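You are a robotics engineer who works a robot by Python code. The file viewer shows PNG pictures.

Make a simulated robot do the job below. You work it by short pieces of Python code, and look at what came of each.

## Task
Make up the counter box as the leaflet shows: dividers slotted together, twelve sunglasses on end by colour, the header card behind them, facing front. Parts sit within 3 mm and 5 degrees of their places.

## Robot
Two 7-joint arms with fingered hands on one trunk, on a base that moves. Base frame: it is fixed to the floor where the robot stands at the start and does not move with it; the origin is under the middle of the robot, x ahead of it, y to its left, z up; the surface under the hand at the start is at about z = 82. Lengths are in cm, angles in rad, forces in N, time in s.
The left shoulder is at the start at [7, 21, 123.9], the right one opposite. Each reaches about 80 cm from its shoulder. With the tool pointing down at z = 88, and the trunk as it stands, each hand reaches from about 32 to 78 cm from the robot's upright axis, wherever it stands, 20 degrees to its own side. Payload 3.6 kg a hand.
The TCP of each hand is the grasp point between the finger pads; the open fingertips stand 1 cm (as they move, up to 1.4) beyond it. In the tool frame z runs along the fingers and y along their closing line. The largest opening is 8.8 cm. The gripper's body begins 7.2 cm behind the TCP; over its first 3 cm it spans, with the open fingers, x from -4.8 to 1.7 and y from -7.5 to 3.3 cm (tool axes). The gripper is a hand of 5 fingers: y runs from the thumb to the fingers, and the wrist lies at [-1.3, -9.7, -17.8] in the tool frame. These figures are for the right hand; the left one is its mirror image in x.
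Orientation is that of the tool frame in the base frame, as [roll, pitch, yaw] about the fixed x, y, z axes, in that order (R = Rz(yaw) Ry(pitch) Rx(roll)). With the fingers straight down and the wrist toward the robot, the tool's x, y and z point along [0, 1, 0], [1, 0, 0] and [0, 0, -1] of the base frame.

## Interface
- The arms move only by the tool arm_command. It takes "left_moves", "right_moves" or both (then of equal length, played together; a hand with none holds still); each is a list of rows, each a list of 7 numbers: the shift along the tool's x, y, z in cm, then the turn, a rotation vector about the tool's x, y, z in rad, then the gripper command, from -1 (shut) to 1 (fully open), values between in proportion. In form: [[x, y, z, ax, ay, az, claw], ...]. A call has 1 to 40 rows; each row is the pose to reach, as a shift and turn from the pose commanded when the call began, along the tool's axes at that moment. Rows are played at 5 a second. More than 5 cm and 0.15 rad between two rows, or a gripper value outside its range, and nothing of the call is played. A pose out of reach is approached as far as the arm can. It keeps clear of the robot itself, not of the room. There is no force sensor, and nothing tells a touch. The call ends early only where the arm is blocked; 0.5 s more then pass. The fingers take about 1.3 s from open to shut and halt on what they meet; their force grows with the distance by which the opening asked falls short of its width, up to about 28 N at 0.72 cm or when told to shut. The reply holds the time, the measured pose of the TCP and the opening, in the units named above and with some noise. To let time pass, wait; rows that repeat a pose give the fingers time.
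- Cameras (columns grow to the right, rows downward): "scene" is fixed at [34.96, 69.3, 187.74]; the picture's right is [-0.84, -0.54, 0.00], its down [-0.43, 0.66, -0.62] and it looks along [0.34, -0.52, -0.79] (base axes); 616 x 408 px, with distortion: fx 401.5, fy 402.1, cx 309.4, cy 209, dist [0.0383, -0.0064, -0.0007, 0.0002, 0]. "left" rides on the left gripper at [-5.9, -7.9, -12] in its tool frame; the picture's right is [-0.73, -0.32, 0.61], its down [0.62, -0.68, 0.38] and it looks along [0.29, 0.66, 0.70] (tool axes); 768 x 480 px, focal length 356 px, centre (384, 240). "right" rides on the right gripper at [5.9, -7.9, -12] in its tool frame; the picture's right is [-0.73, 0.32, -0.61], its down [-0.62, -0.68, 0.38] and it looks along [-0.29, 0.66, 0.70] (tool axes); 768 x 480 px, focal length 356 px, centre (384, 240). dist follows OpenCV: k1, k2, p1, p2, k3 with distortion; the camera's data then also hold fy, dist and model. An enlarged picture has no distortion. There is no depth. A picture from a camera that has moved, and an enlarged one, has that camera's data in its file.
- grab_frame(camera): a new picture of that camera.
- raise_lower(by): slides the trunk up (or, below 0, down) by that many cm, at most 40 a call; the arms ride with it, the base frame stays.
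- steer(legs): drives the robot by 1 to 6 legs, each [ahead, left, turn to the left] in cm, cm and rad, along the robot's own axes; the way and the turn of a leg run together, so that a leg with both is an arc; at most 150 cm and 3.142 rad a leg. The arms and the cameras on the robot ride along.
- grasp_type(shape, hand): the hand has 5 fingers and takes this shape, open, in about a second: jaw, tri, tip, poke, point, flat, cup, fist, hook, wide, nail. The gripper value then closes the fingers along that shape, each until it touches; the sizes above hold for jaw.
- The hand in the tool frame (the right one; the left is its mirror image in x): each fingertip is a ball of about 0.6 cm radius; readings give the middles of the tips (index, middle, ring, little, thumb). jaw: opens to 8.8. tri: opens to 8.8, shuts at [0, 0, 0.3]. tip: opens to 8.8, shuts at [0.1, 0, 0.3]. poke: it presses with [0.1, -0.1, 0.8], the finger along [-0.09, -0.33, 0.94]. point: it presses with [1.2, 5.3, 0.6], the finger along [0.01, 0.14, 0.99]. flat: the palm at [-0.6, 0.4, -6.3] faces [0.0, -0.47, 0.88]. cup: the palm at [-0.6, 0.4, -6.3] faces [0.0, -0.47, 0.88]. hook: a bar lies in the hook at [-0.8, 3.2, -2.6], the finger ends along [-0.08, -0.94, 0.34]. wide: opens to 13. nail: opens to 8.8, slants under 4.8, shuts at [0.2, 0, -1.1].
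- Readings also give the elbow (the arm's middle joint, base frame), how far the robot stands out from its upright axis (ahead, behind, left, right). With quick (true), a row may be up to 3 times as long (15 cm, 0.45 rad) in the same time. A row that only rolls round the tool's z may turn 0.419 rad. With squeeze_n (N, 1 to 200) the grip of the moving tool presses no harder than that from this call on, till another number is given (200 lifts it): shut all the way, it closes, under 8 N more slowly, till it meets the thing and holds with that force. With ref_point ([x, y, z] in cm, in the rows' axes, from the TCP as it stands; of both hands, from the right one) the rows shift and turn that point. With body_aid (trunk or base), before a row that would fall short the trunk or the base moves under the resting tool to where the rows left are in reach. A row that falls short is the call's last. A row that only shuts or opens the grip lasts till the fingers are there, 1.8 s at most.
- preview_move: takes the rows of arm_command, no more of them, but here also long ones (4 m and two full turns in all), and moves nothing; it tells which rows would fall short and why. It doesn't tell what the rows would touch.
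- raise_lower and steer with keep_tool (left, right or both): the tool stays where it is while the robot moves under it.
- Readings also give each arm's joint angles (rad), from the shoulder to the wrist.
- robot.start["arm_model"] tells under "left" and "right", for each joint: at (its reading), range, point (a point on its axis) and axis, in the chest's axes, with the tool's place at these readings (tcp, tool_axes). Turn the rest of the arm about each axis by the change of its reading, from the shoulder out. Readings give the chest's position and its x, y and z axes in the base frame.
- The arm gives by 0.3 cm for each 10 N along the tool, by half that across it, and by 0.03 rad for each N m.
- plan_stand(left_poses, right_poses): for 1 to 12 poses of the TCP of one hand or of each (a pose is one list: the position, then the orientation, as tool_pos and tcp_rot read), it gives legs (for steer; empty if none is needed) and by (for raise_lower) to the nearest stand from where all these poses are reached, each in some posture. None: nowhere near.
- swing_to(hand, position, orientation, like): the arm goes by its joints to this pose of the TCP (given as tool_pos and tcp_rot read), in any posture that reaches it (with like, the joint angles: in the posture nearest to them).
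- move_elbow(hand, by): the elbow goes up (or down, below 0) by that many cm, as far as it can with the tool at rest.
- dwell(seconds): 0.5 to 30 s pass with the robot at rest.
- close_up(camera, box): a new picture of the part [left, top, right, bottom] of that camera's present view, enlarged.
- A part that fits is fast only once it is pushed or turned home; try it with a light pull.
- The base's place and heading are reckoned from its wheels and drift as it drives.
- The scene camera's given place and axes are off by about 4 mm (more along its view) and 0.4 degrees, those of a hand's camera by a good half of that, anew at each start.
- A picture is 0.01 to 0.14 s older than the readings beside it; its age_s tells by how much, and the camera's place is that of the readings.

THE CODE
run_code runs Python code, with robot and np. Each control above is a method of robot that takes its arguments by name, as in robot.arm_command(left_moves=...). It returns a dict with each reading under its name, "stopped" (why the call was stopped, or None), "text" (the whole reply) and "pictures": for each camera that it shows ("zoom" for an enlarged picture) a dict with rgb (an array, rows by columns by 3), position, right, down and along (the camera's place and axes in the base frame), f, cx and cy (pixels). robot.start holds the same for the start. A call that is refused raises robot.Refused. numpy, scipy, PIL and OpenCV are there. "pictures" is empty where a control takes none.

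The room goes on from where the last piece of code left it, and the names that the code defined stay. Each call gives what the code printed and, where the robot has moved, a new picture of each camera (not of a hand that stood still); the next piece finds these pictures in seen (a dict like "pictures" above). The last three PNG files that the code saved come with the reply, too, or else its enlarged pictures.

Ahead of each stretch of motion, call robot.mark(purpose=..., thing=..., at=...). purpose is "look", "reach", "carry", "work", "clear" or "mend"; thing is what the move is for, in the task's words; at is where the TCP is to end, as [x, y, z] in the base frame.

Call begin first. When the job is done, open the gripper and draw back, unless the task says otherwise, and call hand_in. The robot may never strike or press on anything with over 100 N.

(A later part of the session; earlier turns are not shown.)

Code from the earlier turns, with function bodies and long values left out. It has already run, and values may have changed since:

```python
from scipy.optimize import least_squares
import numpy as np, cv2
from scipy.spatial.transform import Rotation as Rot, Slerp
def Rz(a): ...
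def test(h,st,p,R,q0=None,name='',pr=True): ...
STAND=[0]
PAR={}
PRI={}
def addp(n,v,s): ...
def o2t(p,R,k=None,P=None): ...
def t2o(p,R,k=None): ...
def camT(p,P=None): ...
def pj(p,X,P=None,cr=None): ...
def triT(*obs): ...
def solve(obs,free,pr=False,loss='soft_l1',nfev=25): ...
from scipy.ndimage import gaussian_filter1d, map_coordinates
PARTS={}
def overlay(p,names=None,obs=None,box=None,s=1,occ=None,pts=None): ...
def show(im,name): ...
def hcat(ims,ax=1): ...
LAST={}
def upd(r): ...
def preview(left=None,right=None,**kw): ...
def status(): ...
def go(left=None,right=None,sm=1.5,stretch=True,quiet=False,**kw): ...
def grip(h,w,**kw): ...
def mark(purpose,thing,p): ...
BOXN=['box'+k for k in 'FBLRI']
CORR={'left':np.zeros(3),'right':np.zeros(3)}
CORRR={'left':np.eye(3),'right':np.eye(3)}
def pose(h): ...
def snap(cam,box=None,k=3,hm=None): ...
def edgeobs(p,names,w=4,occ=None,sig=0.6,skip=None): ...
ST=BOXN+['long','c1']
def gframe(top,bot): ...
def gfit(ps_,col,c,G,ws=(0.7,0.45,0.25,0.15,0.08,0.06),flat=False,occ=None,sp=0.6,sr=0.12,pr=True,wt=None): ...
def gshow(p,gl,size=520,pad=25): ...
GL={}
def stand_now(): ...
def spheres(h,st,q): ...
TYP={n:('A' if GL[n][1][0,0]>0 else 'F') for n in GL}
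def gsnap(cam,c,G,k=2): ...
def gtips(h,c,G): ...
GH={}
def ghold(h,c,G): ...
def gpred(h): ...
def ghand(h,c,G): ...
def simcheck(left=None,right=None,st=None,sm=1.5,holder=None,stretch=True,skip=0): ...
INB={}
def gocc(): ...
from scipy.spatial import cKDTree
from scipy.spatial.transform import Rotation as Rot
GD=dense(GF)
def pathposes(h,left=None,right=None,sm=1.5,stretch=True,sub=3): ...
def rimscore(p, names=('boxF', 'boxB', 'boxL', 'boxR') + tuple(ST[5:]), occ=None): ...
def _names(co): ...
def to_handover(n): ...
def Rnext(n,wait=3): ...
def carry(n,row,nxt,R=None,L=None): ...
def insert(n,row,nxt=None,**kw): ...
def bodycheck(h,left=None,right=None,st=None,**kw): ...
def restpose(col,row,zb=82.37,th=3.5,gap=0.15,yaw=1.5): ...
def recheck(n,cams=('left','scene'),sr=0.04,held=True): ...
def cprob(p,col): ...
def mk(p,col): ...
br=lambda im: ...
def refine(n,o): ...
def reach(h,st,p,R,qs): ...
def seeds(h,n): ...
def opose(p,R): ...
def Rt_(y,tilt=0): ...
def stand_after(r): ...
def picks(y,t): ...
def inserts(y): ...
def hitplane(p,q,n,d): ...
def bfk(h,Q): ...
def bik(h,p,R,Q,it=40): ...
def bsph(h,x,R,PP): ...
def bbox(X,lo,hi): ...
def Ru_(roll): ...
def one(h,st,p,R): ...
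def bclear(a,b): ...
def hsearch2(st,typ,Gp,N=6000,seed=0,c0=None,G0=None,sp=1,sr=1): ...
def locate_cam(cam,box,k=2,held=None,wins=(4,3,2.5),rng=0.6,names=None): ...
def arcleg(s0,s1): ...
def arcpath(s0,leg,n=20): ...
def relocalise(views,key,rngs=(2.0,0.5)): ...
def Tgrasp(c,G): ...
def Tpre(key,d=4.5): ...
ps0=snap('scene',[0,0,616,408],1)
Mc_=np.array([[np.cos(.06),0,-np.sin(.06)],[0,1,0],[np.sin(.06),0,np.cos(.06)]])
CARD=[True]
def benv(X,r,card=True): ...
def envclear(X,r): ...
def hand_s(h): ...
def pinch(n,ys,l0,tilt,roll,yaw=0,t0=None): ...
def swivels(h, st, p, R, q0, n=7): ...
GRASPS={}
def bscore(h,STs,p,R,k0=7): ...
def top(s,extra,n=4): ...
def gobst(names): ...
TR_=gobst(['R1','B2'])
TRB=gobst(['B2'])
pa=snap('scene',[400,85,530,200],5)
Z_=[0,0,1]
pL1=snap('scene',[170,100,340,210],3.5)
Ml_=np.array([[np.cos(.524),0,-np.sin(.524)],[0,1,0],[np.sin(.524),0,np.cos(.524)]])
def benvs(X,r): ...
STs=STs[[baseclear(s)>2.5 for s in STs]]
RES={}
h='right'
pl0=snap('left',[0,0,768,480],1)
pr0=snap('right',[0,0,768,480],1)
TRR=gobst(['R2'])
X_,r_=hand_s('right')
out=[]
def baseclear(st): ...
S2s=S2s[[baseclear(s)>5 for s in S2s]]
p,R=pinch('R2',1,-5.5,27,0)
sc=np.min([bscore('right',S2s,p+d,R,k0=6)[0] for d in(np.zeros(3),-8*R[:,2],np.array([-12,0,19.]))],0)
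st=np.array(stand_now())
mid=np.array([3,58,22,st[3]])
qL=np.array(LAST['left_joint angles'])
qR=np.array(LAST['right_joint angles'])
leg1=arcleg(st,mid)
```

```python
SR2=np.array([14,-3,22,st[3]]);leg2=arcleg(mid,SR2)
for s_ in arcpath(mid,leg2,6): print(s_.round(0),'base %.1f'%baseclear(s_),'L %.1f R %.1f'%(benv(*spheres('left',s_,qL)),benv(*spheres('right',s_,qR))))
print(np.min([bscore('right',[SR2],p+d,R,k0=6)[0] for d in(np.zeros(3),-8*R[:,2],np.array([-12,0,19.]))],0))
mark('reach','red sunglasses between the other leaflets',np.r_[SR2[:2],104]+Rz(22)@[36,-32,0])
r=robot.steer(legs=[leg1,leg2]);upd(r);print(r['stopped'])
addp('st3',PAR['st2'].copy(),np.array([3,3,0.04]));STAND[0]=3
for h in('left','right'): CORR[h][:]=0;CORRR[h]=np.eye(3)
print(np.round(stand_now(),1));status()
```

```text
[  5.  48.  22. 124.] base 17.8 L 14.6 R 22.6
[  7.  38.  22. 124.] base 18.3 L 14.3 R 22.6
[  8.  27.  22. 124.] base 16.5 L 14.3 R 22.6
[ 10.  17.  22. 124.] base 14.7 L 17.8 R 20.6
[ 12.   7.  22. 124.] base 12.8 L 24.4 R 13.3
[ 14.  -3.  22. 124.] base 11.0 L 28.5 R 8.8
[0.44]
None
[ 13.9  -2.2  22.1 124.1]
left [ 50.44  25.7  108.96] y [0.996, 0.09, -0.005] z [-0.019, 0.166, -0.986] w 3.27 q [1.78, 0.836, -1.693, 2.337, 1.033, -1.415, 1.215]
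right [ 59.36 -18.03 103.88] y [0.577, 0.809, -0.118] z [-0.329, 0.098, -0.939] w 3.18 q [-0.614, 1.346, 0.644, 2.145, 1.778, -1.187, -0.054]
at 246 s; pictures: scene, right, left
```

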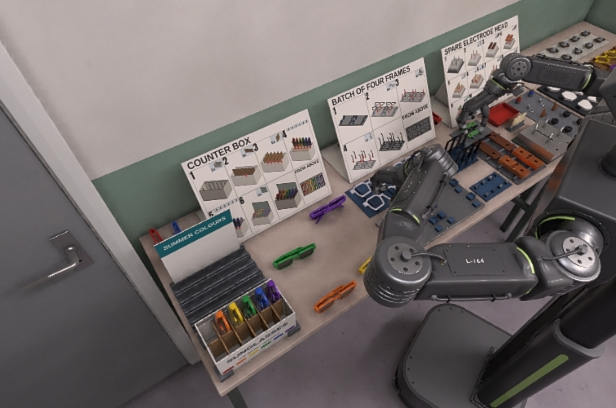

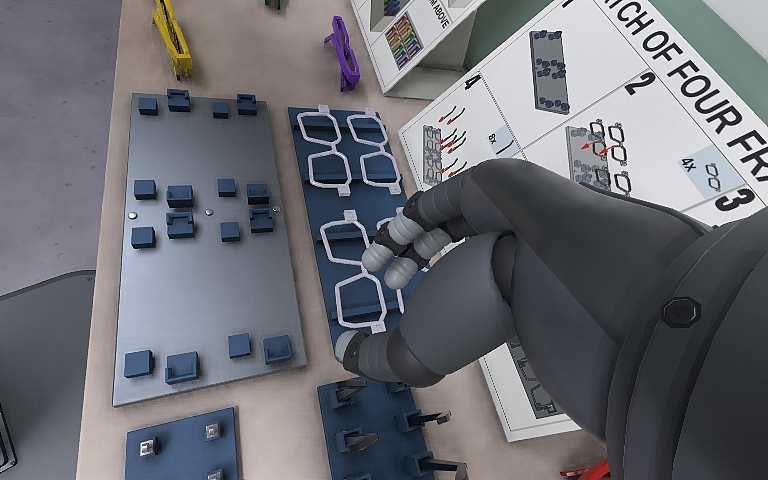

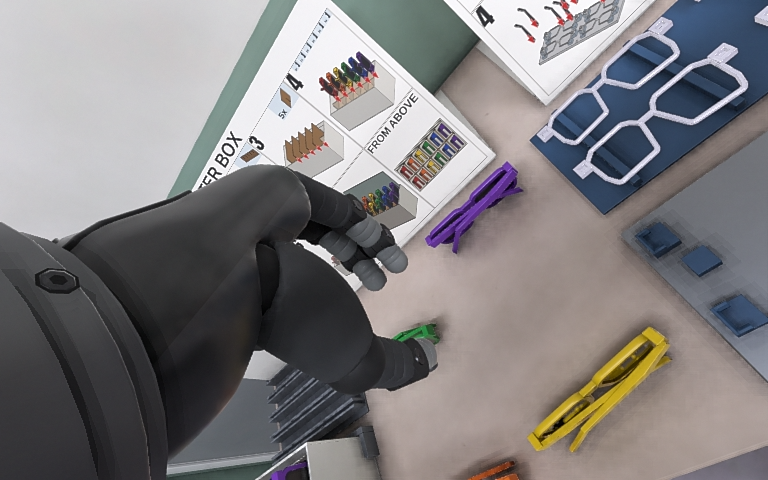

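```python
pl0=snap('left',[440,60,600,190],4);pr0=snap('right',[440,380,640,480],3.5);pr1=snap('right',[340,60,468,150],5)
print(pl0['rgb'].shape,pr0['rgb'].shape,pr1['rgb'].shape)
show(hcat([pl0['rgb'],pr0['rgb']]),'a.png');show(pr1['rgb'],'b.png')
```

```text
(520, 768, 3) (480, 768, 3) (480, 768, 3)
at 246 s; pictures: a.png, b.png
```

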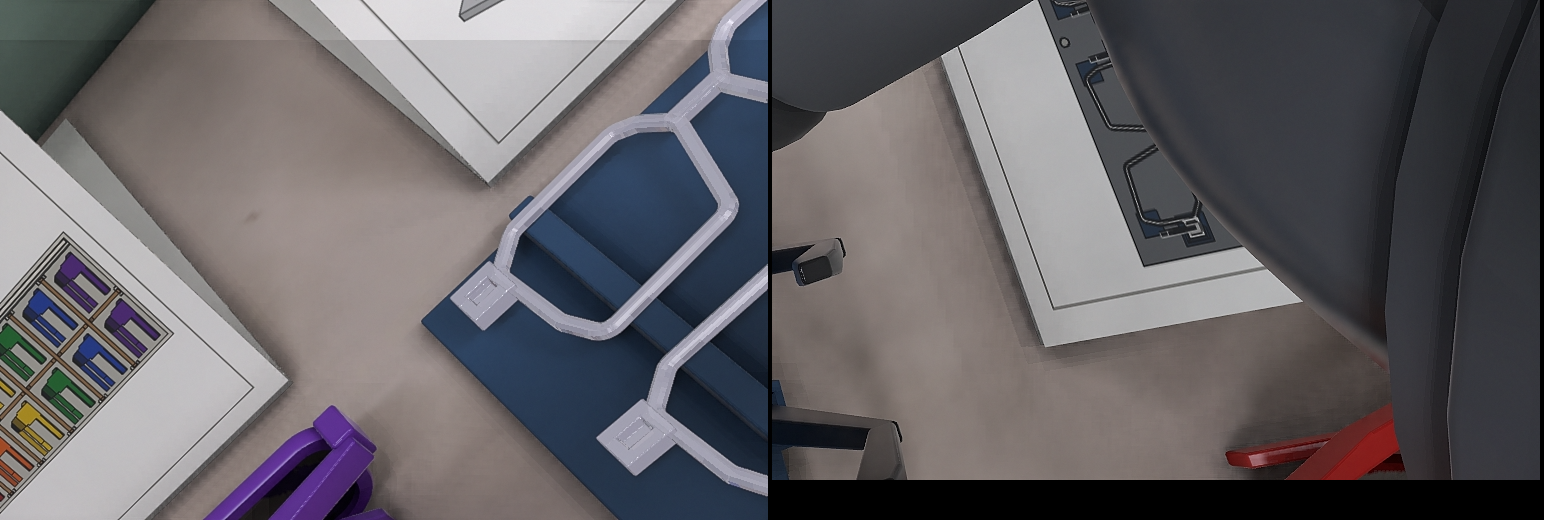

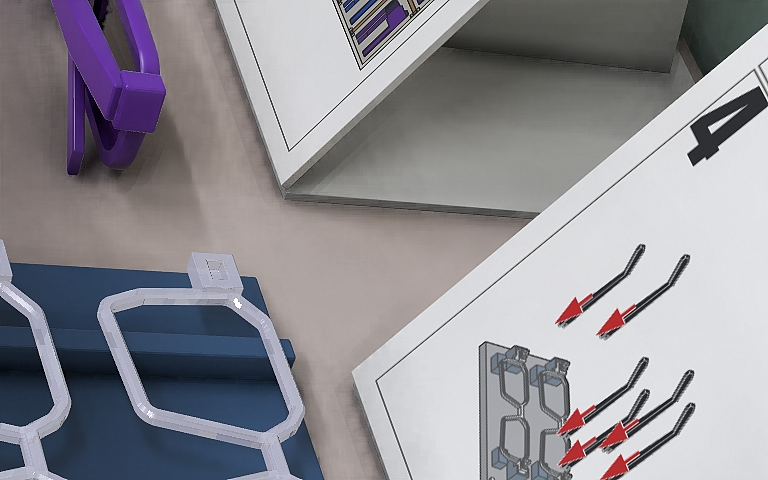

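```python
a1=triT((pl0,289,381),(pr1,281,187));a2=triT((pl0,488,181),(pr1,352,373));print(a1,a2);zc=0.5*(a1[0][2]+a2[0][2])
a3=hitplane(pr0,[1046-772,347],Z_,zc);s1=hitplane(pL1,[1350-772,339],Z_,zc);s3=hitplane(pa,[180,262],Z_,zc);print(a3,s1,s3)
yaw=np.arctan2(*(s1-s3)[[1,0]])-np.arctan2(*(a1[0]-a3)[[1,0]]);print(np.degrees(yaw))
def setstand(key,A_,S__):
    x0=PAR[key].copy();Ao=[t2o(np.array(a,float),np.eye(3))[0] for a in A_]
    def f_(x):
        PAR[key]=x;return np.concatenate([(o2t(a,np.eye(3))[0]-s)[:2] for a,s in zip(Ao,S__)]+[(x-x0)*[0.01,0.01,5]])
    r_=least_squares(f_,x0);PAR[key]=r_.x;print(key,r_.x.round(4),r_.fun.round(2))
setstand('st3',[a1[0],a3],[s1,s3]);print(np.round(stand_now(),1));status()
p,R=pinch('R2',1,-5.5,27,0);t=dict(p=p-10*R[:,2],R=R,w=2.8,v=2.4);print(t)
Rw_=[dict(p=[66,-28,104.5],R=Slerp([0,1],Rot.from_matrix([pose('right')[1],R]))(0.6).as_matrix(),v=2.6),t]
preview(None,Rw_);s=simcheck(None,Rw_);print(s.round(1).T)
```

```text
(array([76.46, 22.28, 82.43]), [0.0, 0.0]) (array([76.83, 14.24, 82.53]), [0.03, 0.03])
[ 78.1 -27.8  82.5] [75.4 20.2 82.5] [ 76.1 -29.6  82.5]
-1.072069589256338
st3 [ 0.42 -0.16 -0.01] [-0.01  0.15  0.01 -0.15 -0.   -0.01 -0.09]
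[ 12.4  -2.9  21.1 124.1]
left [ 49.44  24.25 108.96] y [0.997, 0.071, -0.005] z [-0.016, 0.166, -0.986] w 3.27 q [1.78, 0.836, -1.693, 2.337, 1.033, -1.415, 1.215]
right [ 57.56 -19.63 103.88] y [0.591, 0.798, -0.118] z [-0.327, 0.104, -0.939] w 3.18 q [-0.614, 1.346, 0.644, 2.145, 1.778, -1.187, -0.054]
{'p': array([ 76.42, -34.82,  94.58]), 'R': array([[-0.89,  0.  ,  0.45],
       [ 0.  ,  1.  ,  0.  ],
       [-0.45,  0.  , -0.89]]), 'w': 2.8, 'v': 2.4}
13 rows; every row is in reach
right fingertips at the last pose, as now bent (base frame): [[58.1, -59.7, 94.1], [59.4, -60.2, 94.8], [57.3, -62.3, 99.8], [57.8, -62.6, 100.7], [57.0, -63.9, 94.5]]
sim min [Lmarg Lenv Rmarg Renv self g-hand g-env] [-0.   28.32  0.2   5.77 36.68] at [ 0  0  2 12  0] of 13
[[-0.  -0.  -0.  -0.  -0.  -0.  -0.  -0.  -0.  -0.  -0.  -0.  -0. ]
 [28.3 28.3 28.3 28.3 28.3 28.3 28.3 28.3 28.3 28.3 28.3 28.3 28.3]
 [ 0.2  0.2  0.2  0.2  0.2  0.2  0.3  0.3  0.4  0.4  0.4  0.4  0.4]
 [ 8.6  8.8  9.1  9.4  9.6  9.   7.8  6.8  6.2  6.   5.8  5.8  5.8]
 [36.7 38.6 40.3 41.6 41.6 41.6 41.5 41.3 41.1 40.9 40.5 40.  39.8]]
at 246 s; pictures: scene
```

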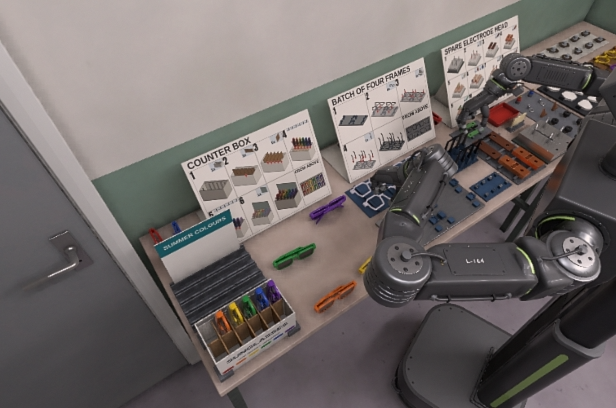

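```python
mark('reach','red sunglasses between the other leaflets',t['p']);go(None,Rw_)
c,G=GL['R2'];p=gsnap('right',c,G,3);p['hm']='half'
c,G,_=gfit([p],'R',c,G,sp=0.6,sr=0.06,flat=True);print(c,G[:,0]);show(gshow(p,[(c,G)],600,120),'a.png')
```

```text
t 249.1
left [ 49.4   24.24 108.97] y [0.997, 0.071, -0.005] z [-0.016, 0.166, -0.986] w 3.27 q [1.78, 0.838, -1.693, 2.339, 1.035, -1.415, 1.215]
right [ 76.49 -34.89  94.42] y [0.002, 1.0, -0.002] z [0.451, -0.003, -0.892] w 2.89 q [0.101, 1.269, -0.133, 1.299, 1.972, -1.025, -1.813]
gfit [('right', '207/260', 0.034)] moved [0.41, 0.19, -0.12] [0.0, 0.0, 1.0] sd [0.04, 0.02, 0.04] [0.0, 0.0, 0.1]
[ 87.03 -35.41  82.03] [ 0.02 -1.   -0.  ]
at 249 s; pictures: scene, right, a.png
```

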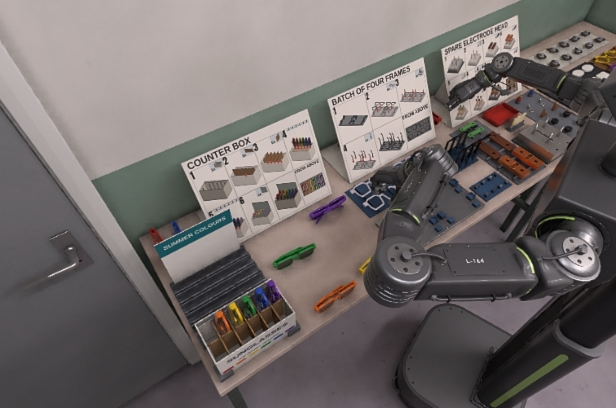

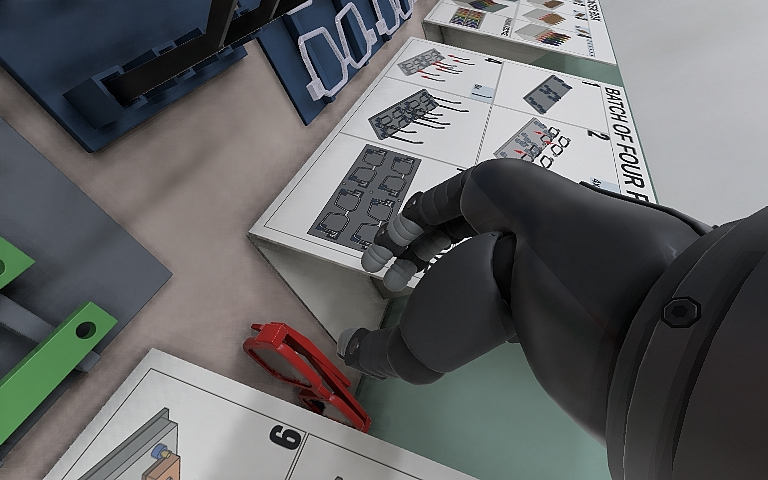

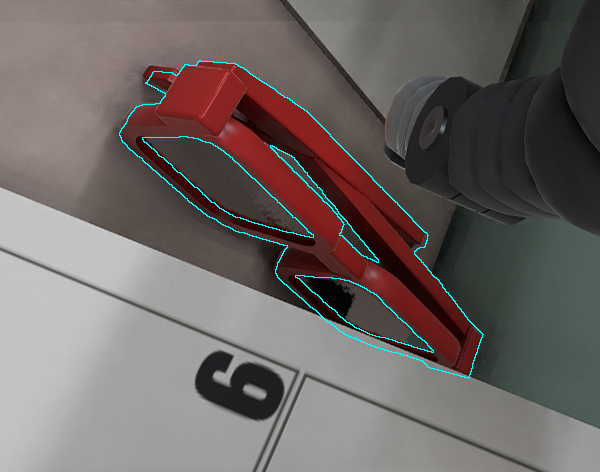

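```python
GL['R2']=(c,G);pr0=snap('right',[128,200,512,480],2)
nl=np.array([np.cos(.524),0,-np.sin(.524)]);dl_=nl@[76.05,0,82.45]
qq=lambda x,y:[(x-128)*2,(y-200)*2]
print('L2',[hitplane(pr0,qq(*q),nl,dl_) for q in((248,233),(360,270))],hitplane(pr0,qq(248,233),Z_,82.5),'L3',[hitplane(pr0,qq(*q),nl,dl_) for q in((152,348),(330,418),(478,478))],hitplane(pr0,qq(152,348),Z_,82.5))
im=pr0['rgb'].copy()
for v_ in(-29.65,-38.6):
    q=pj(pr0,np.array([[76.05+s*0.5,v_,82.45+s*0.866] for s in np.arange(0,20,1.)]));[cv2.circle(im,(int(a),int(b)),2,(255,0,0),-1) for a,b in q]
show(im,'a.png');print(np.round(LAST['right_fingertips'],2).tolist())
```

```text
L2 [array([ 76.1, -29.7,  82.6]), array([ 80.2, -29.6,  89.7])] [ 76.1 -29.7  82.5] L3 [array([ 76.2, -38.7,  82.6]), array([ 81.2, -38.5,  91.4]), array([ 84.9, -38.5,  97.8])] [ 76.2 -38.7  82.5]
[[0.75, 2.02, 0.3], [-0.86, 1.97, 0.32], [-2.12, -0.6, -4.68], [-2.98, -0.67, -5.17], [0.05, -2.13, 0.12]]
at 249 s; pictures: a.png
```

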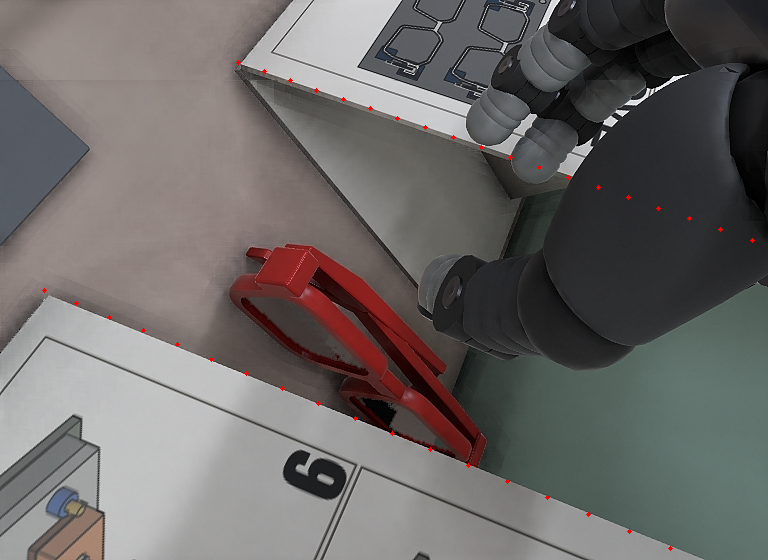

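```python
pg,Rg=pinch('R2',1,-5.9,27,0,t0=3.3);print(pg);pg[1]=-34.5
Rw_=[dict(p=pg-6.5*Rg[:,2],R=Rg,w=2.55,v=1.8),dict(p=pg-2.6*Rg[:,2],v=0.9)]
mark('reach','red sunglasses between the other leaflets',pg);go(None,Rw_)
c,G=GL['R2'];p=gsnap('right',c,G,2);p['hm']='half'
c1,G1,_=gfit([p],'R',c,G,sp=0.3,sr=0.03,flat=True);print(c1,G1[:,0]);print(gtips('right',c1,G1).round(2).tolist())
pr0=snap('right',[256,130,640,430],2);im=pr0['rgb'].copy()
for v_ in(-29.65,-38.55):
    q=pj(pr0,np.array([[76.05+s*0.5,v_,82.45+s*0.866] for s in np.arange(0,20,1.)]));[cv2.circle(im,(int(a),int(b)),2,(255,0,0),-1) for a,b in q]
ps=snap('scene',[415,75,490,140],6)
show(hcat([im,gshow(p,[(c1,G1)],400),ps['rgb']]),'a.png')
```

```text
[ 80.98 -34.73  85.6 ]
t 251.0
left [ 49.43  24.22 108.97] y [0.997, 0.071, -0.005] z [-0.016, 0.166, -0.986] w 3.27 q [1.782, 0.836, -1.693, 2.34, 1.035, -1.417, 1.216]
right [ 79.72 -34.35  88.24] y [-0.019, 1.0, -0.001] z [0.456, 0.007, -0.89] w 2.56 q [0.414, 1.028, -0.281, 0.949, 1.817, -1.126, -2.011]
gfit [('right', '115/260', 0.035)] moved [-0.03, 0.14, 0.27] [0.0, -0.0, 0.1] sd [0.04, 0.03, 0.04] [0.0, 0.0, 0.1]
[ 87.   -35.27  82.31] [ 0.02 -1.   -0.  ]
[[-2.84, -7.77, 5.39], [-3.02, -6.46, 5.96], [0.93, -7.11, 5.65]]
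at 251 s; pictures: scene, right, a.png
```

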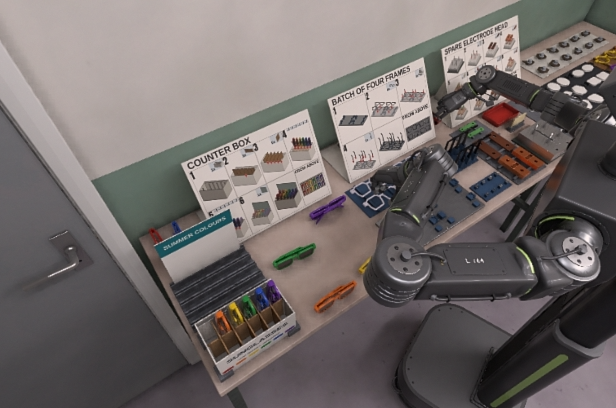

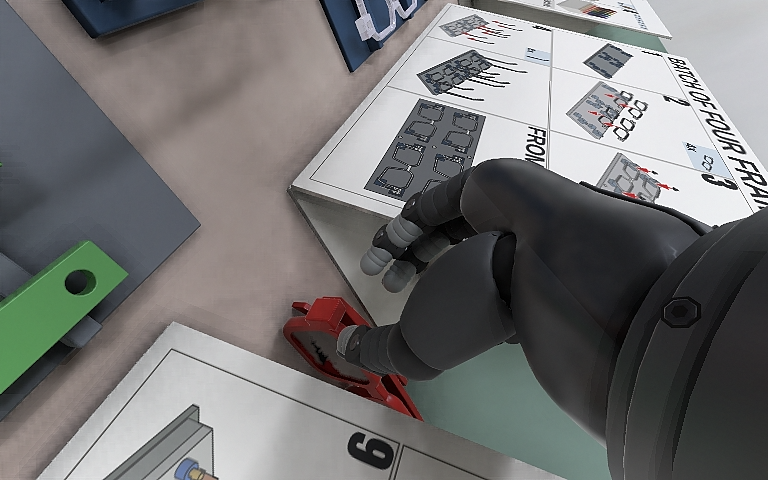

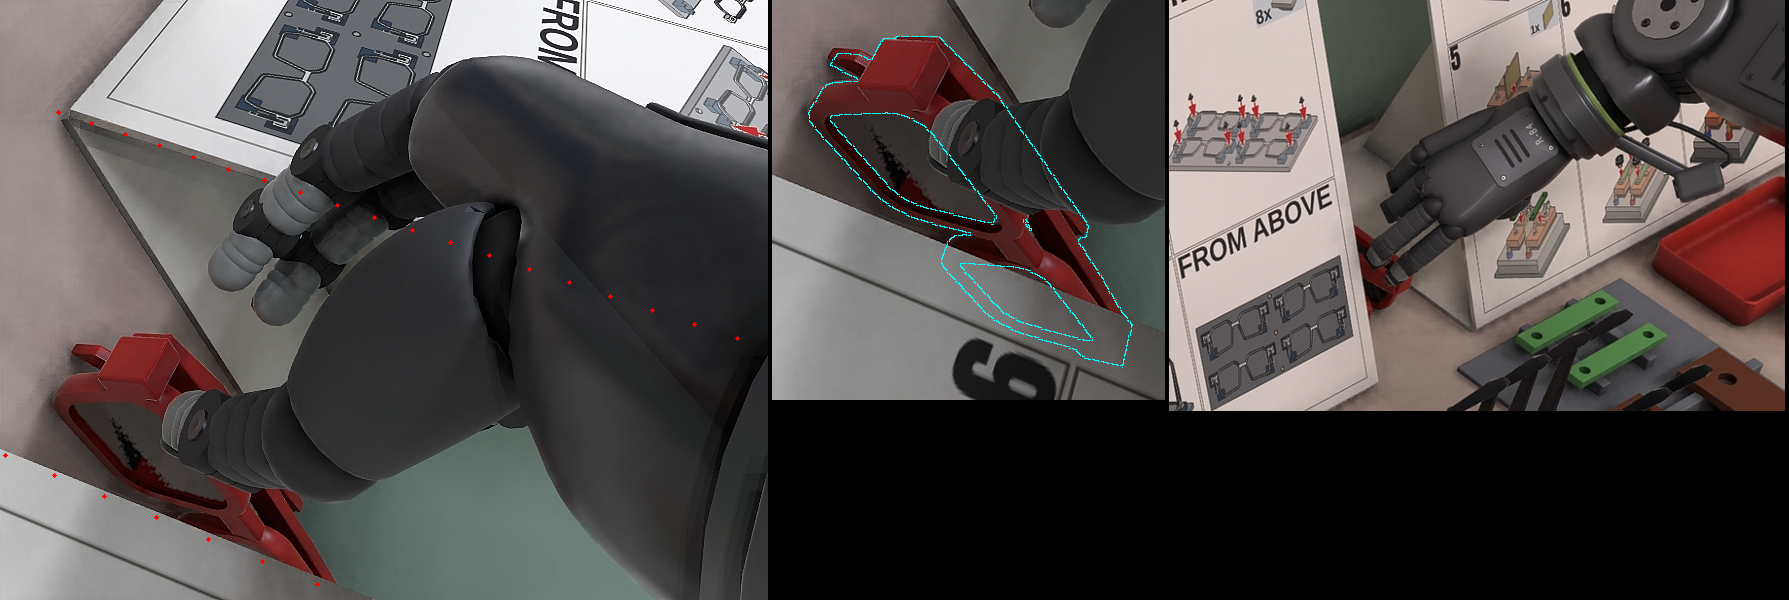

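```python
GL['R2']=(c1,G1);pg,Rg=pinch('R2',1,-5.9,27,0,t0=3.3);print(pg);pg[1]=pose('right')[0][1]-0.04
go(None,[dict(p=pg,R=pose('right')[1],v=0.7)],sm=0.8)
p=gsnap('right',c1,G1,2);p['hm']='half';c2,G2_,_=gfit([p],'R',c1,G1,sp=0.25,sr=0.03);tp=gtips('right',c2,G2_);print(c2,tp.round(2).tolist())
if abs(tp[2,2]-3.3)<0.45 and tp[2,0]>0.45:
    grip('right',0,squeeze_n=11)
    p=gsnap('right',c2,G2_,2);p['hm']='shut';c2,G2_,_=gfit([p],'R',c2,G2_,sp=0.25,sr=0.05);ghold('right',c2,G2_);print(c2,gtips('right',c2,G2_).round(2).tolist())
show(gshow(p,[(c2,G2_)],500,60),'a.png')
```

```text
[ 80.95 -34.6   85.87]
t 252.7
left [ 49.42  24.21 108.97] y [0.997, 0.071, -0.005] z [-0.016, 0.166, -0.986] w 3.27 q [1.782, 0.836, -1.693, 2.34, 1.035, -1.417, 1.216]
right [ 81.02 -34.46  85.79] y [-0.019, 1.0, -0.001] z [0.456, 0.007, -0.89] w 2.56 q [0.543, 0.939, -0.318, 0.744, 1.77, -1.159, -2.126]
gfit [('right', '115/260', 0.03)] moved [-0.08, -0.04, -0.1] [0.3, 0.7, -0.2] sd [0.06, 0.09, 0.08] [0.5, 0.5, 0.6]
[ 86.89 -35.3   82.2 ] [[-2.73, -6.4, 2.96], [-2.92, -5.11, 3.54], [1.03, -5.74, 3.25]]
t 254.0
left [ 49.42  24.22 108.97] y [0.997, 0.071, -0.005] z [-0.016, 0.166, -0.986] w 3.27 q [1.782, 0.836, -1.693, 2.34, 1.035, -1.417, 1.216]
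right [ 81.   -34.5   85.81] y [-0.019, 1.0, -0.001] z [0.456, 0.007, -0.89] w 1.21 q [0.539, 0.939, -0.318, 0.749, 1.77, -1.157, -2.124]
gfit [('right', '77/260', 0.024)] moved [-0.14, -0.11, 0.16] [-3.6, -0.2, -1.6] sd [0.1, 0.12, 0.12] [1.0, 0.5, 0.7]
[ 86.72 -35.56  82.42] [[-2.12, -6.27, 2.86], [-2.17, -5.02, 3.52], [0.34, -5.65, 3.17]]
at 254 s; pictures: scene, right, a.png
```

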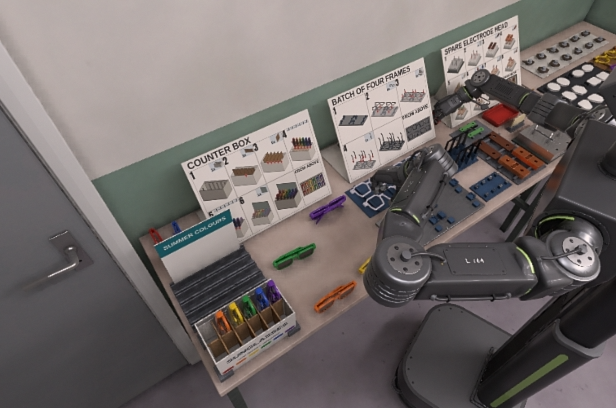

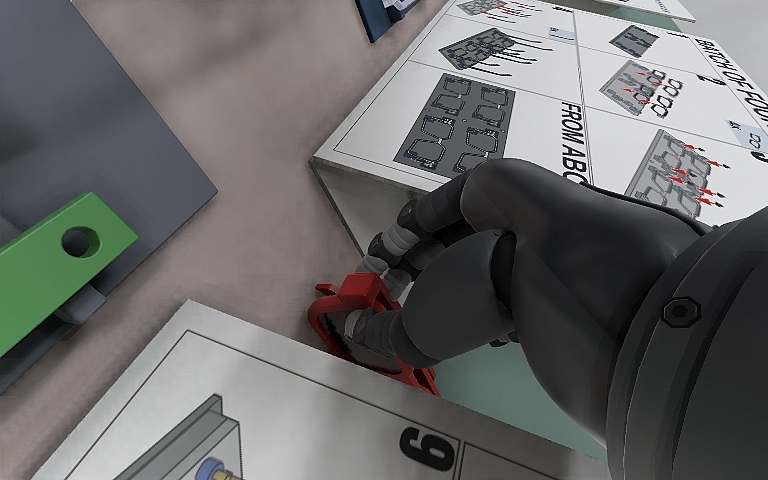

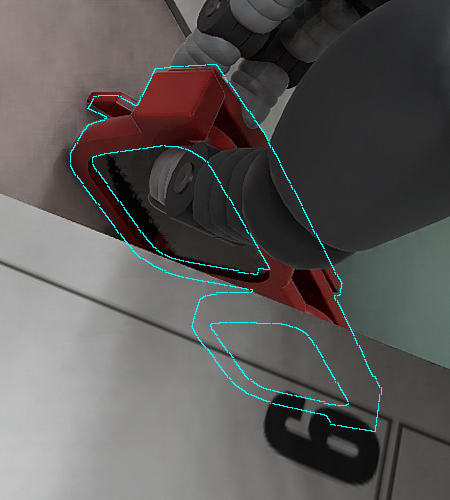

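```python
p0,R0=pose('right');Rw_=[dict(p=p0-3.5*R0[:,2],v=1.2),dict(p=p0-11*R0[:,2],v=2.0)]
mark('carry','red sunglasses out of the gap',Rw_[-1]['p']);go(None,Rw_)
c,G=gpred('right');p=gsnap('right',c,G,2);p['hm']='shut';ps=gsnap('scene',c,G,6)
c2,G2_,_=gfit([p,ps],'R',c,G,sp=0.4,sr=0.08);ghold('right',c2,G2_);print(c2,G2_.T.round(2).tolist(),gtips('right',c2,G2_).round(2).tolist())
show(hcat([gshow(p,[(c2,G2_)],450,60),gshow(ps,[(c2,G2_)],450,60)]),'a.png')
```

```text
t 257.1
left [ 49.43  24.22 108.97] y [0.997, 0.071, -0.005] z [-0.016, 0.166, -0.986] w 3.27 q [1.78, 0.836, -1.693, 2.339, 1.033, -1.415, 1.215]
right [ 75.87 -34.57  95.58] y [-0.019, 1.0, -0.001] z [0.456, 0.007, -0.89] w 1.29 q [0.047, 1.29, -0.075, 1.337, 1.984, -1.035, -1.81]
gfit [('right', '230/260', 0.033), ('scene', '66/260', 0.101)] moved [0.09, -0.01, -0.44] [1.8, 2.8, -0.5] sd [0.01, 0.01, 0.01] [0.3, 0.1, 0.1]
[ 81.54 -35.57  91.72] [[-0.02, -1.0, 0.03], [1.0, -0.02, -0.06], [0.06, 0.03, 1.0]] [[-1.99, -6.51, 2.9], [-2.02, -5.23, 3.71], [0.35, -5.78, 3.37]]
at 257 s; pictures: scene, right, a.png
```

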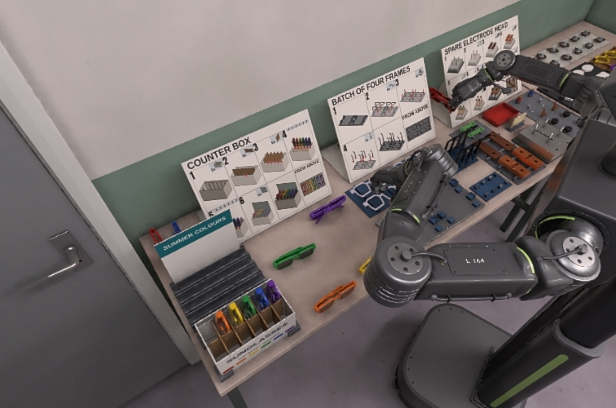

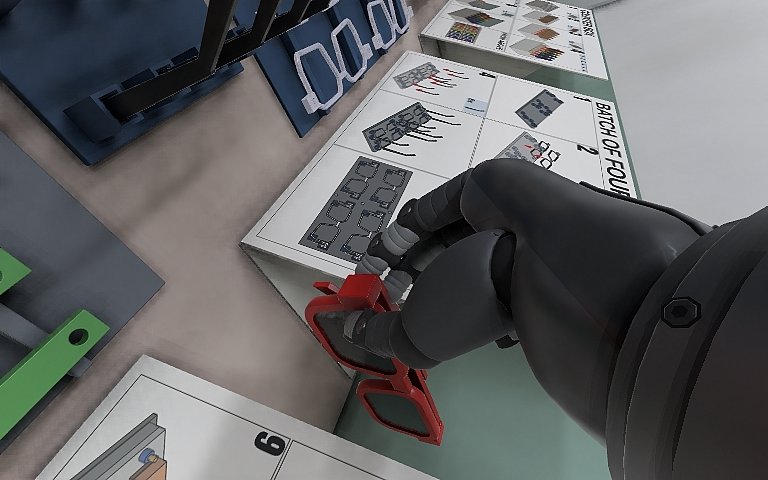

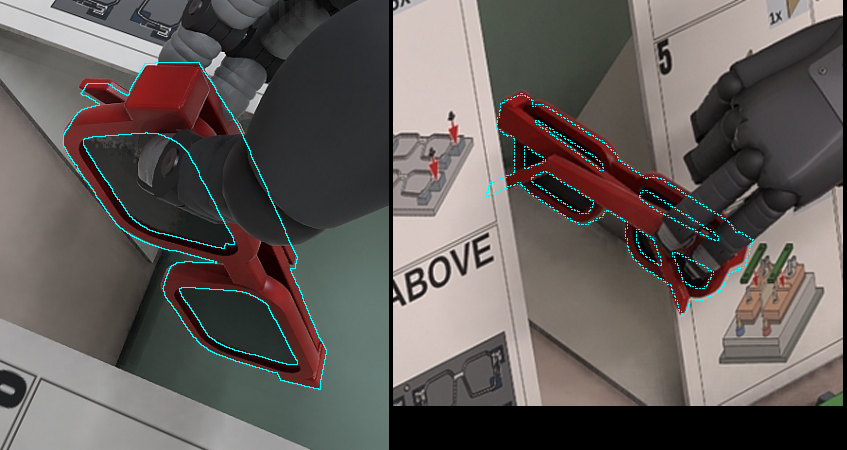

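```python
st=np.array(stand_now());S1=np.array([5.4,52,23,st[3]])
Gs=gframe(np.array([0,7,0.]),np.array([0,-7,0.]))[1];cs=np.array([52.5,41,82.15]);print(Gs)
ct=np.r_[st[:2],101.5]+Rz(st[2]-23)@np.r_[cs[:2]-S1[:2],0];Gt=Rz(st[2]-23)@Gs
c0,G0=gpred('right');Rw_=[dict(**ghand('right',c0+[-8,0,10],G0),v=2.4),dict(**ghand('right',ct,Gt),v=2.6,a=0.11)]
preview(None,Rw_);s=simcheck(None,Rw_)
print('held pair clearance',np.round([benv((GD[::10]@GH['right'][1].T+GH['right'][0])@R.T+p,0) for p,R in pathposes('right',None,Rw_,sub=1)],1).tolist(),s[:,2].round(2).tolist(),s[:,4].round(0).tolist())
```

```text
[[-1.  0.  0.]
 [ 0. -1.  0.]
 [ 0.  0.  1.]]
22 rows; right hand would fall short: row 21, 22 (row 21: joint 2, 6 at its end (1 is at the shoulder); short by 1.7 cm and 0.105 rad; another posture of the arm reaches the last pose; with body_aid the robot looks for a place from which the rows are in reach)
right fingertips at the last pose, as now bent (base frame): [[53.6, -32.3, 104.4], [53.1, -33.5, 105.2], [52.1, -31.3, 110.8], [51.8, -31.8, 111.7], [51.1, -32.0, 104.8]]
sim min [Lmarg Lenv Rmarg Renv self g-hand g-env] [-0.   28.26  0.    6.23 13.43] at [ 0  0 18  0 21] of 22
held pair clearance [2.7, 2.7, 2.7, 2.6, 3.4, 4.5, 5.4, 5.8, 5.7, 5.6, 5.6, 5.5, 5.5, 5.4, 5.4, 5.4, 5.3, 5.2, 5.2, 5.2, 5.2, 5.2, 5.2] [0.4, 0.41, 0.35, 0.28, 0.22, 0.17, 0.2, 0.26, 0.29, 0.31, 0.25, 0.17, 0.11, 0.06, 0.03, 0.02, 0.03, 0.05, 0.0, 0.0, 0.0, 0.0] [40.0, 41.0, 41.0, 41.0, 42.0, 42.0, 42.0, 42.0, 42.0, 42.0, 41.0, 38.0, 34.0, 31.0, 28.0, 25.0, 22.0, 20.0, 17.0, 15.0, 14.0, 13.0]
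at 257 s; pictures: scene
```

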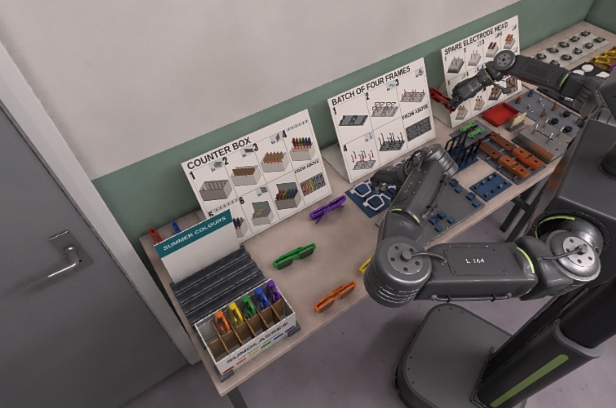

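```python
Gs=Rz(-20)@gframe(np.array([0,0,0.]),np.array([14,0,0.]))[1];cs=np.array([58.3,30.5,82.15])
for n in('G1','O1','Y2','P2'): print(n,cKDTree(GD@Gs.T+cs).query(GD@GL[n][1].T+GL[n][0])[0].min().round(1),end=' ')
ct=np.r_[st[:2],101.5]+Rz(st[2]-23)@np.r_[cs[:2]-S1[:2],0];Gt=Rz(st[2]-23)@Gs
Rw_=[dict(**ghand('right',c0+[-8,0,10],G0),v=2.4),dict(**ghand('right',ct,Gt),v=2.6,a=0.11)]
preview(None,Rw_);s=simcheck(None,Rw_)
print('held pair clearance',np.round([benv((GD[::10]@GH['right'][1].T+GH['right'][0])@R.T+p,0) for p,R in pathposes('right',None,Rw_,sub=1)],1).tolist())
if s[:,2].min()>0.1:
    mark('carry','red sunglasses to the box',Rw_[-1]['p']);go(None,Rw_)
    c,G=gpred('right');p=gsnap('right',c,G,2);p['hm']='shut';c2,G2_,_=gfit([p],'R',c,G,sp=0.3,sr=0.08);ghold('right',c2,G2_);show(gshow(p,[(c2,G2_)],400,60),'a.png')
```

```text
G1 5.6 O1 8.3 Y2 5.9 P2 2.6 13 rows; every row is in reach
right fingertips at the last pose, as now bent (base frame): [[46.8, -43.4, 104.4], [47.8, -44.3, 105.2], [45.3, -44.4, 110.8], [45.7, -45.0, 111.7], [45.7, -45.7, 104.8]]
sim min [Lmarg Lenv Rmarg Renv self g-hand g-env] [-0.   28.26  0.02  6.22 36.06] at [ 0  0 12  0 12] of 13
held pair clearance [2.7, 2.7, 2.7, 2.6, 3.3, 4.5, 5.3, 5.7, 5.5, 5.4, 5.3, 5.3, 5.2, 5.2]
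at 257 s; pictures: scene
```

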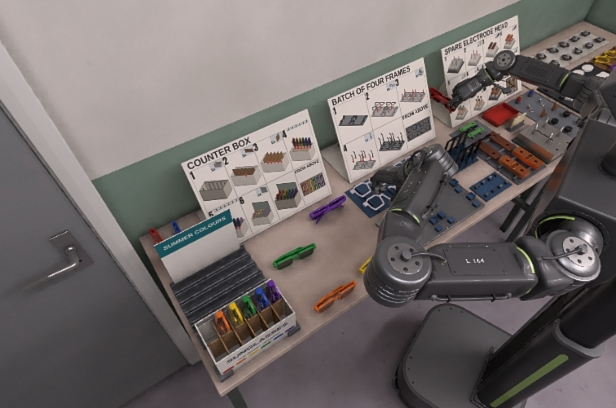

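```python
S1[3]=134;hp=ghand('right',cs,Gs);print(test('right',S1,hp['p'],hp['R'],np.array(LAST['right_joint angles'])) and 0)
Rw_=[dict(**ghand('right',c0+[-8,0,10],G0),v=2.4),dict(**ghand('right',ct+[6,-2,0],Gt),v=2.6,a=0.11)]
s=simcheck(None,Rw_);cl=np.array([benv((GD[::10]@GH['right'][1].T+GH['right'][0])@R.T+p,0) for p,R in pathposes('right',None,Rw_,sub=1)]);print(cl.round(1))
assert s[:,2].min()>0.05 and cl.min()>2
mark('carry','red sunglasses to the box',Rw_[-1]['p']);go(None,Rw_)
c,G=gpred('right');p=gsnap('right',c,G,2);p['hm']='shut';c2,G2_,_=gfit([p],'R',c,G,sp=0.3,sr=0.08);ghold('right',c2,G2_);show(gshow(p,[(c2,G2_)],400,60),'a.png')
```

```text
right err 0.00 marg 0.54 [ 0.4   1.33 -1.48  1.85  2.32  0.42 -1.84] elbow [ 35.  10. 125.]
0
sim min [Lmarg Lenv Rmarg Renv self g-hand g-env] [-0.   28.26  0.17  6.22 40.25] at [0 0 5 0 0] of 11
[2.7 2.7 2.7 2.6 3.3 4.5 5.3 5.7 5.5 5.4 5.2 5.2]
t 259.9
left [ 49.42  24.22 108.97] y [0.997, 0.071, -0.005] z [-0.016, 0.166, -0.986] w 3.27 q [1.784, 0.836, -1.691, 2.337, 1.038, -1.417, 1.213]
right [ 65.51 -25.2  105.16] y [0.336, 0.941, 0.031] z [0.485, -0.145, -0.862] w 1.29 q [-0.695, 1.133, 0.805, 2.262, 1.278, -0.99, -0.663]
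gfit [('right', '228/260', 0.033)] moved [-0.4, -0.03, -0.06] [1.0, 3.4, 0.5] sd [0.08, 0.01, 0.04] [0.3, 0.2, 0.1]
at 260 s; pictures: scene, right, a.png
```

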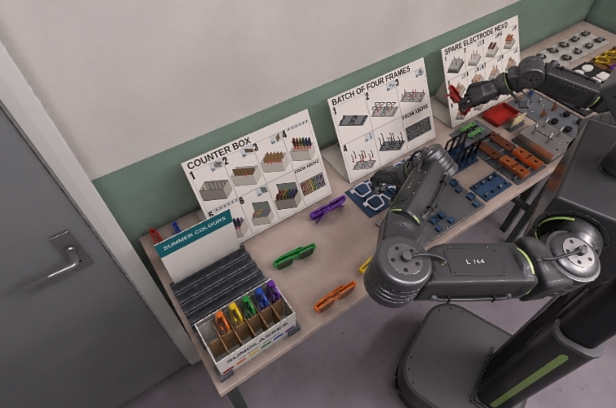

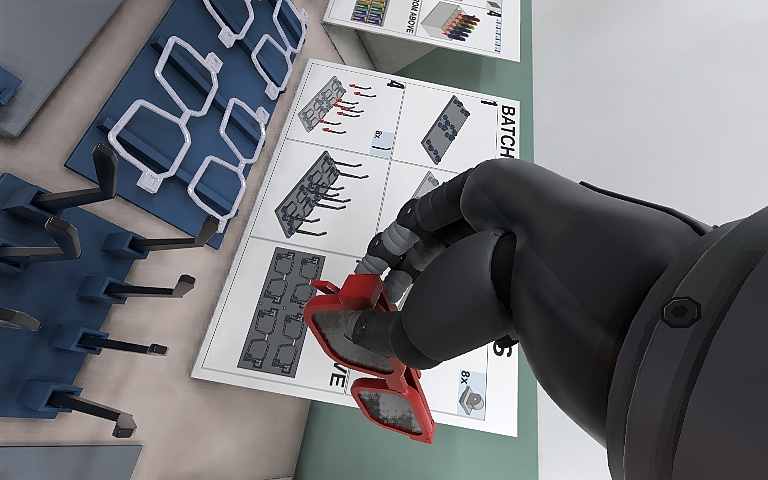

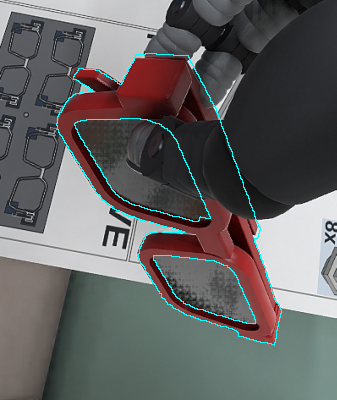

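```python
mark('carry','red sunglasses to the box',[58,31,115])
grip('right',0,squeeze_n=16,quiet=True)
r=robot.raise_lower(by=9.5);upd(r)
st=np.array(stand_now());leg=arcleg(st,S1);qL=np.array(LAST['left_joint angles']);qR=np.array(LAST['right_joint angles'])
print(leg,[(round(baseclear(s_),1),round(benv(*spheres('left',s_,qL)),1),round(benv(*spheres('right',s_,qR)),1)) for s_ in arcpath(st,leg,5)])
r=robot.steer(legs=[leg]);upd(r);print(r['stopped'])
addp('st4',PAR['st3'].copy(),np.array([3,3,0.04]));STAND[0]=4
for h in('left','right'): CORR[h][:]=0;CORRR[h]=np.eye(3)
print(np.round(stand_now(),1));status()
```

```text
[14.253550254126857, 53.58889620080929, 0.03368844361727458] [(np.float64(13.9), np.float64(30.8), np.float64(21.6)), (np.float64(15.2), np.float64(25.3), np.float64(26.1)), (np.float64(16.6), np.float64(23.5), np.float64(28.5)), (np.float64(18.1), np.float64(23.5), np.float64(29.2)), (np.float64(15.9), np.float64(24.3), np.float64(29.1))]
None
[  5.   51.4  23.6 133.7]
left [ 40.84  80.05 118.51] y [0.993, 0.118, -0.003] z [-0.022, 0.166, -0.986] w 3.27 q [1.773, 0.836, -1.688, 2.337, 1.031, -1.419, 1.213]
right [ 59.04  31.55 114.45] y [0.293, 0.956, 0.024] z [0.491, -0.129, -0.861] w 1.2 q [-0.707, 1.136, 0.801, 2.26, 1.271, -0.981, -0.663]
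at 266 s; pictures: scene, right, left
```

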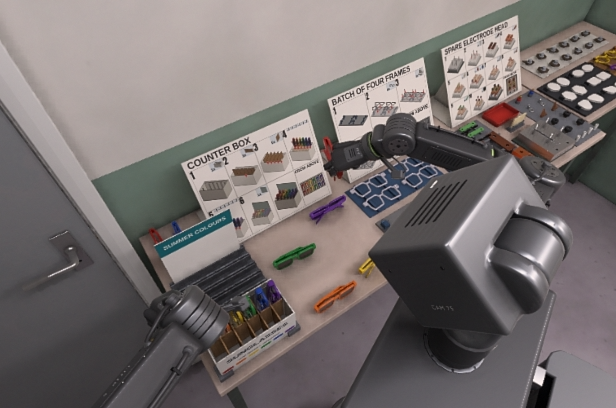

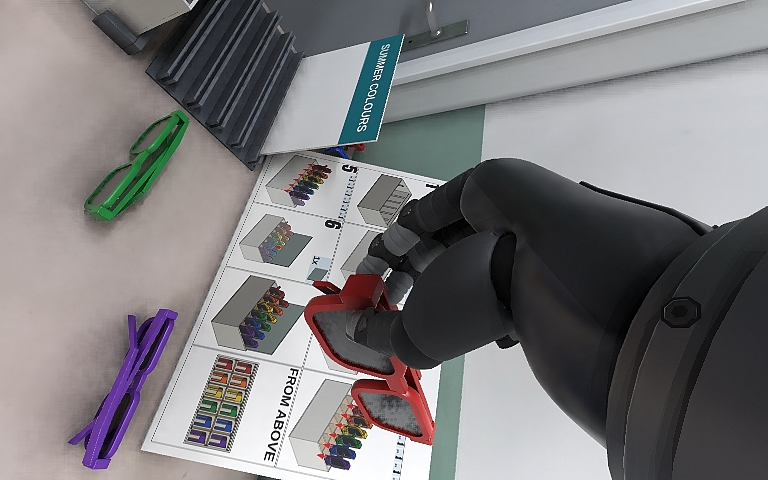

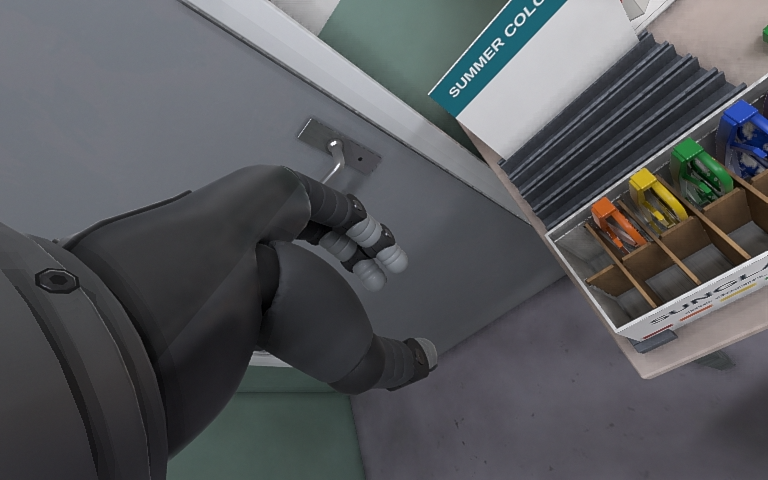

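```python
def relocalise1(view,key,extra=(),rng=2.0):
    for h in('left','right'): CORR[h][:]=0;CORRR[h]=np.eye(3)
    p=snap(*view);p['hm']='half';PRI[p['pid']]=(PAR[p['pid']].copy(),np.array([.1,.1,.1,.003,.003,.003]))
    g,S=rimscore(p);H,W=g.shape;best=[];cr=camT(p)
    X_=np.array([[X1+k_*n_ for k_ in(0.6,-0.6,1.6,-1.6)] for X1,n_,w in S]);wt=np.array([w for _,_,w in S])[:,None];g=cv2.GaussianBlur(g,(0,0),1.0)
    for du in np.arange(-rng,rng+.01,0.1):
        for dv in np.arange(-rng,rng+.01,0.1):
            q=pj(p,X_.reshape(-1,3)-[du,dv,0],cr=cr);ok=((q[:,0]>1)&(q[:,0]<W-2)&(q[:,1]>1)&(q[:,1]<H-2)).reshape(X_.shape[:3]).all(1)
            v=map_coordinates(g,[q[:,1],q[:,0]],order=1).reshape(X_.shape[:3]);best.append((float(np.sum(wt*ok*np.clip(np.minimum(v[:,0]-v[:,2],v[:,1]-v[:,3]),-10,25))),du,dv))
    b=max(best);print('coarse',np.round(b,1));PAR[key]=PAR[key]+[b[1],b[2],0]
    for k_,(R_,c_,h_) in enumerate(gocc()): PARTS['g%d'%k_]=lambda P_,a=(R_,c_,h_):a
    occ=list(ST)+['g%d'%k_ for k_ in range(len(INB))]
    for w in(8,5,3,2.5):
        Es=edgeobs(p,BOXN+(ST[6:] if w<6 else []),w,occ=occ,sig=max(.6,w/5),skip=lambda n,ax,s1,s2:((ax==2 or s2<0) and not (n.startswith('box') and ax==2)))
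        Es=[o_ if o_[2].info[0].startswith('box') else o_[:4]+(o_[4]*2.5,) for o_ in Es];rr=solve(Es,[key,p['pid']])
    print(key,PAR[key].round(4).tolist(),len(Es),'rms %.2f'%np.sqrt(np.mean(rr**2)));return overlay(p,ST,Es,s=420/p['rgb'].shape[0],occ=occ)
im=relocalise1(('left',[530,70,768,390],2),'st4')
for n in('G1','P2'):
    p=gsnap('right',*GL[n],2);p['hm']='half';c,G,_=gfit([p],n[0],*GL[n],flat=True,sp=0.5,sr=0.03);print(n,(c-GL[n][0]).round(2))
c,G=gpred('right');p=gsnap('right',c,G,2);p['hm']='shut';ps=gsnap('scene',c,G,6);c2,G2_,_=gfit([p,ps],'R',c,G,sp=0.3,sr=0.08);ghold('right',c2,G2_);print(gtips('right',c2,G2_).round(2).tolist())
show(hcat([im,gshow(p,[(c2,G2_)],400,60),gshow(ps,[(c2,G2_)],400,60)]),'a.png');print(np.round(stand_now(),1))
print([ (GL[n][1][:,2].round(3).tolist(),round(GL[n][0][2],2)) for n in('Y1','P1')])
```

```text
coarse [5485.5    0.4    0.6]
st4 [0.8295, 0.3469, -0.0192] 17 rms 0.37
gfit [('right', '144/260', 0.081)] moved [-0.11, 0.12, 0.25] [0.0, -0.0, 0.2] sd [0.03, 0.03, 0.06] [0.0, 0.0, 0.1]
G1 [-0.11  0.12  0.25]
gfit [('right', '89/260', 0.075)] moved [-0.02, 0.15, -0.04] [-0.0, 0.0, -0.4] sd [0.04, 0.01, 0.06] [0.0, 0.0, 0.1]
P2 [-0.02  0.14 -0.04]
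gfit [('right', '221/260', 0.037), ('scene', '78/260', 0.056)] moved [0.33, 0.0, -0.14] [-0.6, -0.7, -1.0] sd [0.01, 0.01, 0.01] [0.3, 0.1, 0.1]
[[-2.0, -6.44, 2.83], [-1.98, -5.15, 3.73], [0.35, -5.76, 3.29]]
[  5.3  52.2  23.3 133.7]
[([-0.02, -0.014, 1.0], np.float64(82.16)), ([-0.021, -0.015, 1.0], np.float64(82.24))]
at 266 s; pictures: a.png
```

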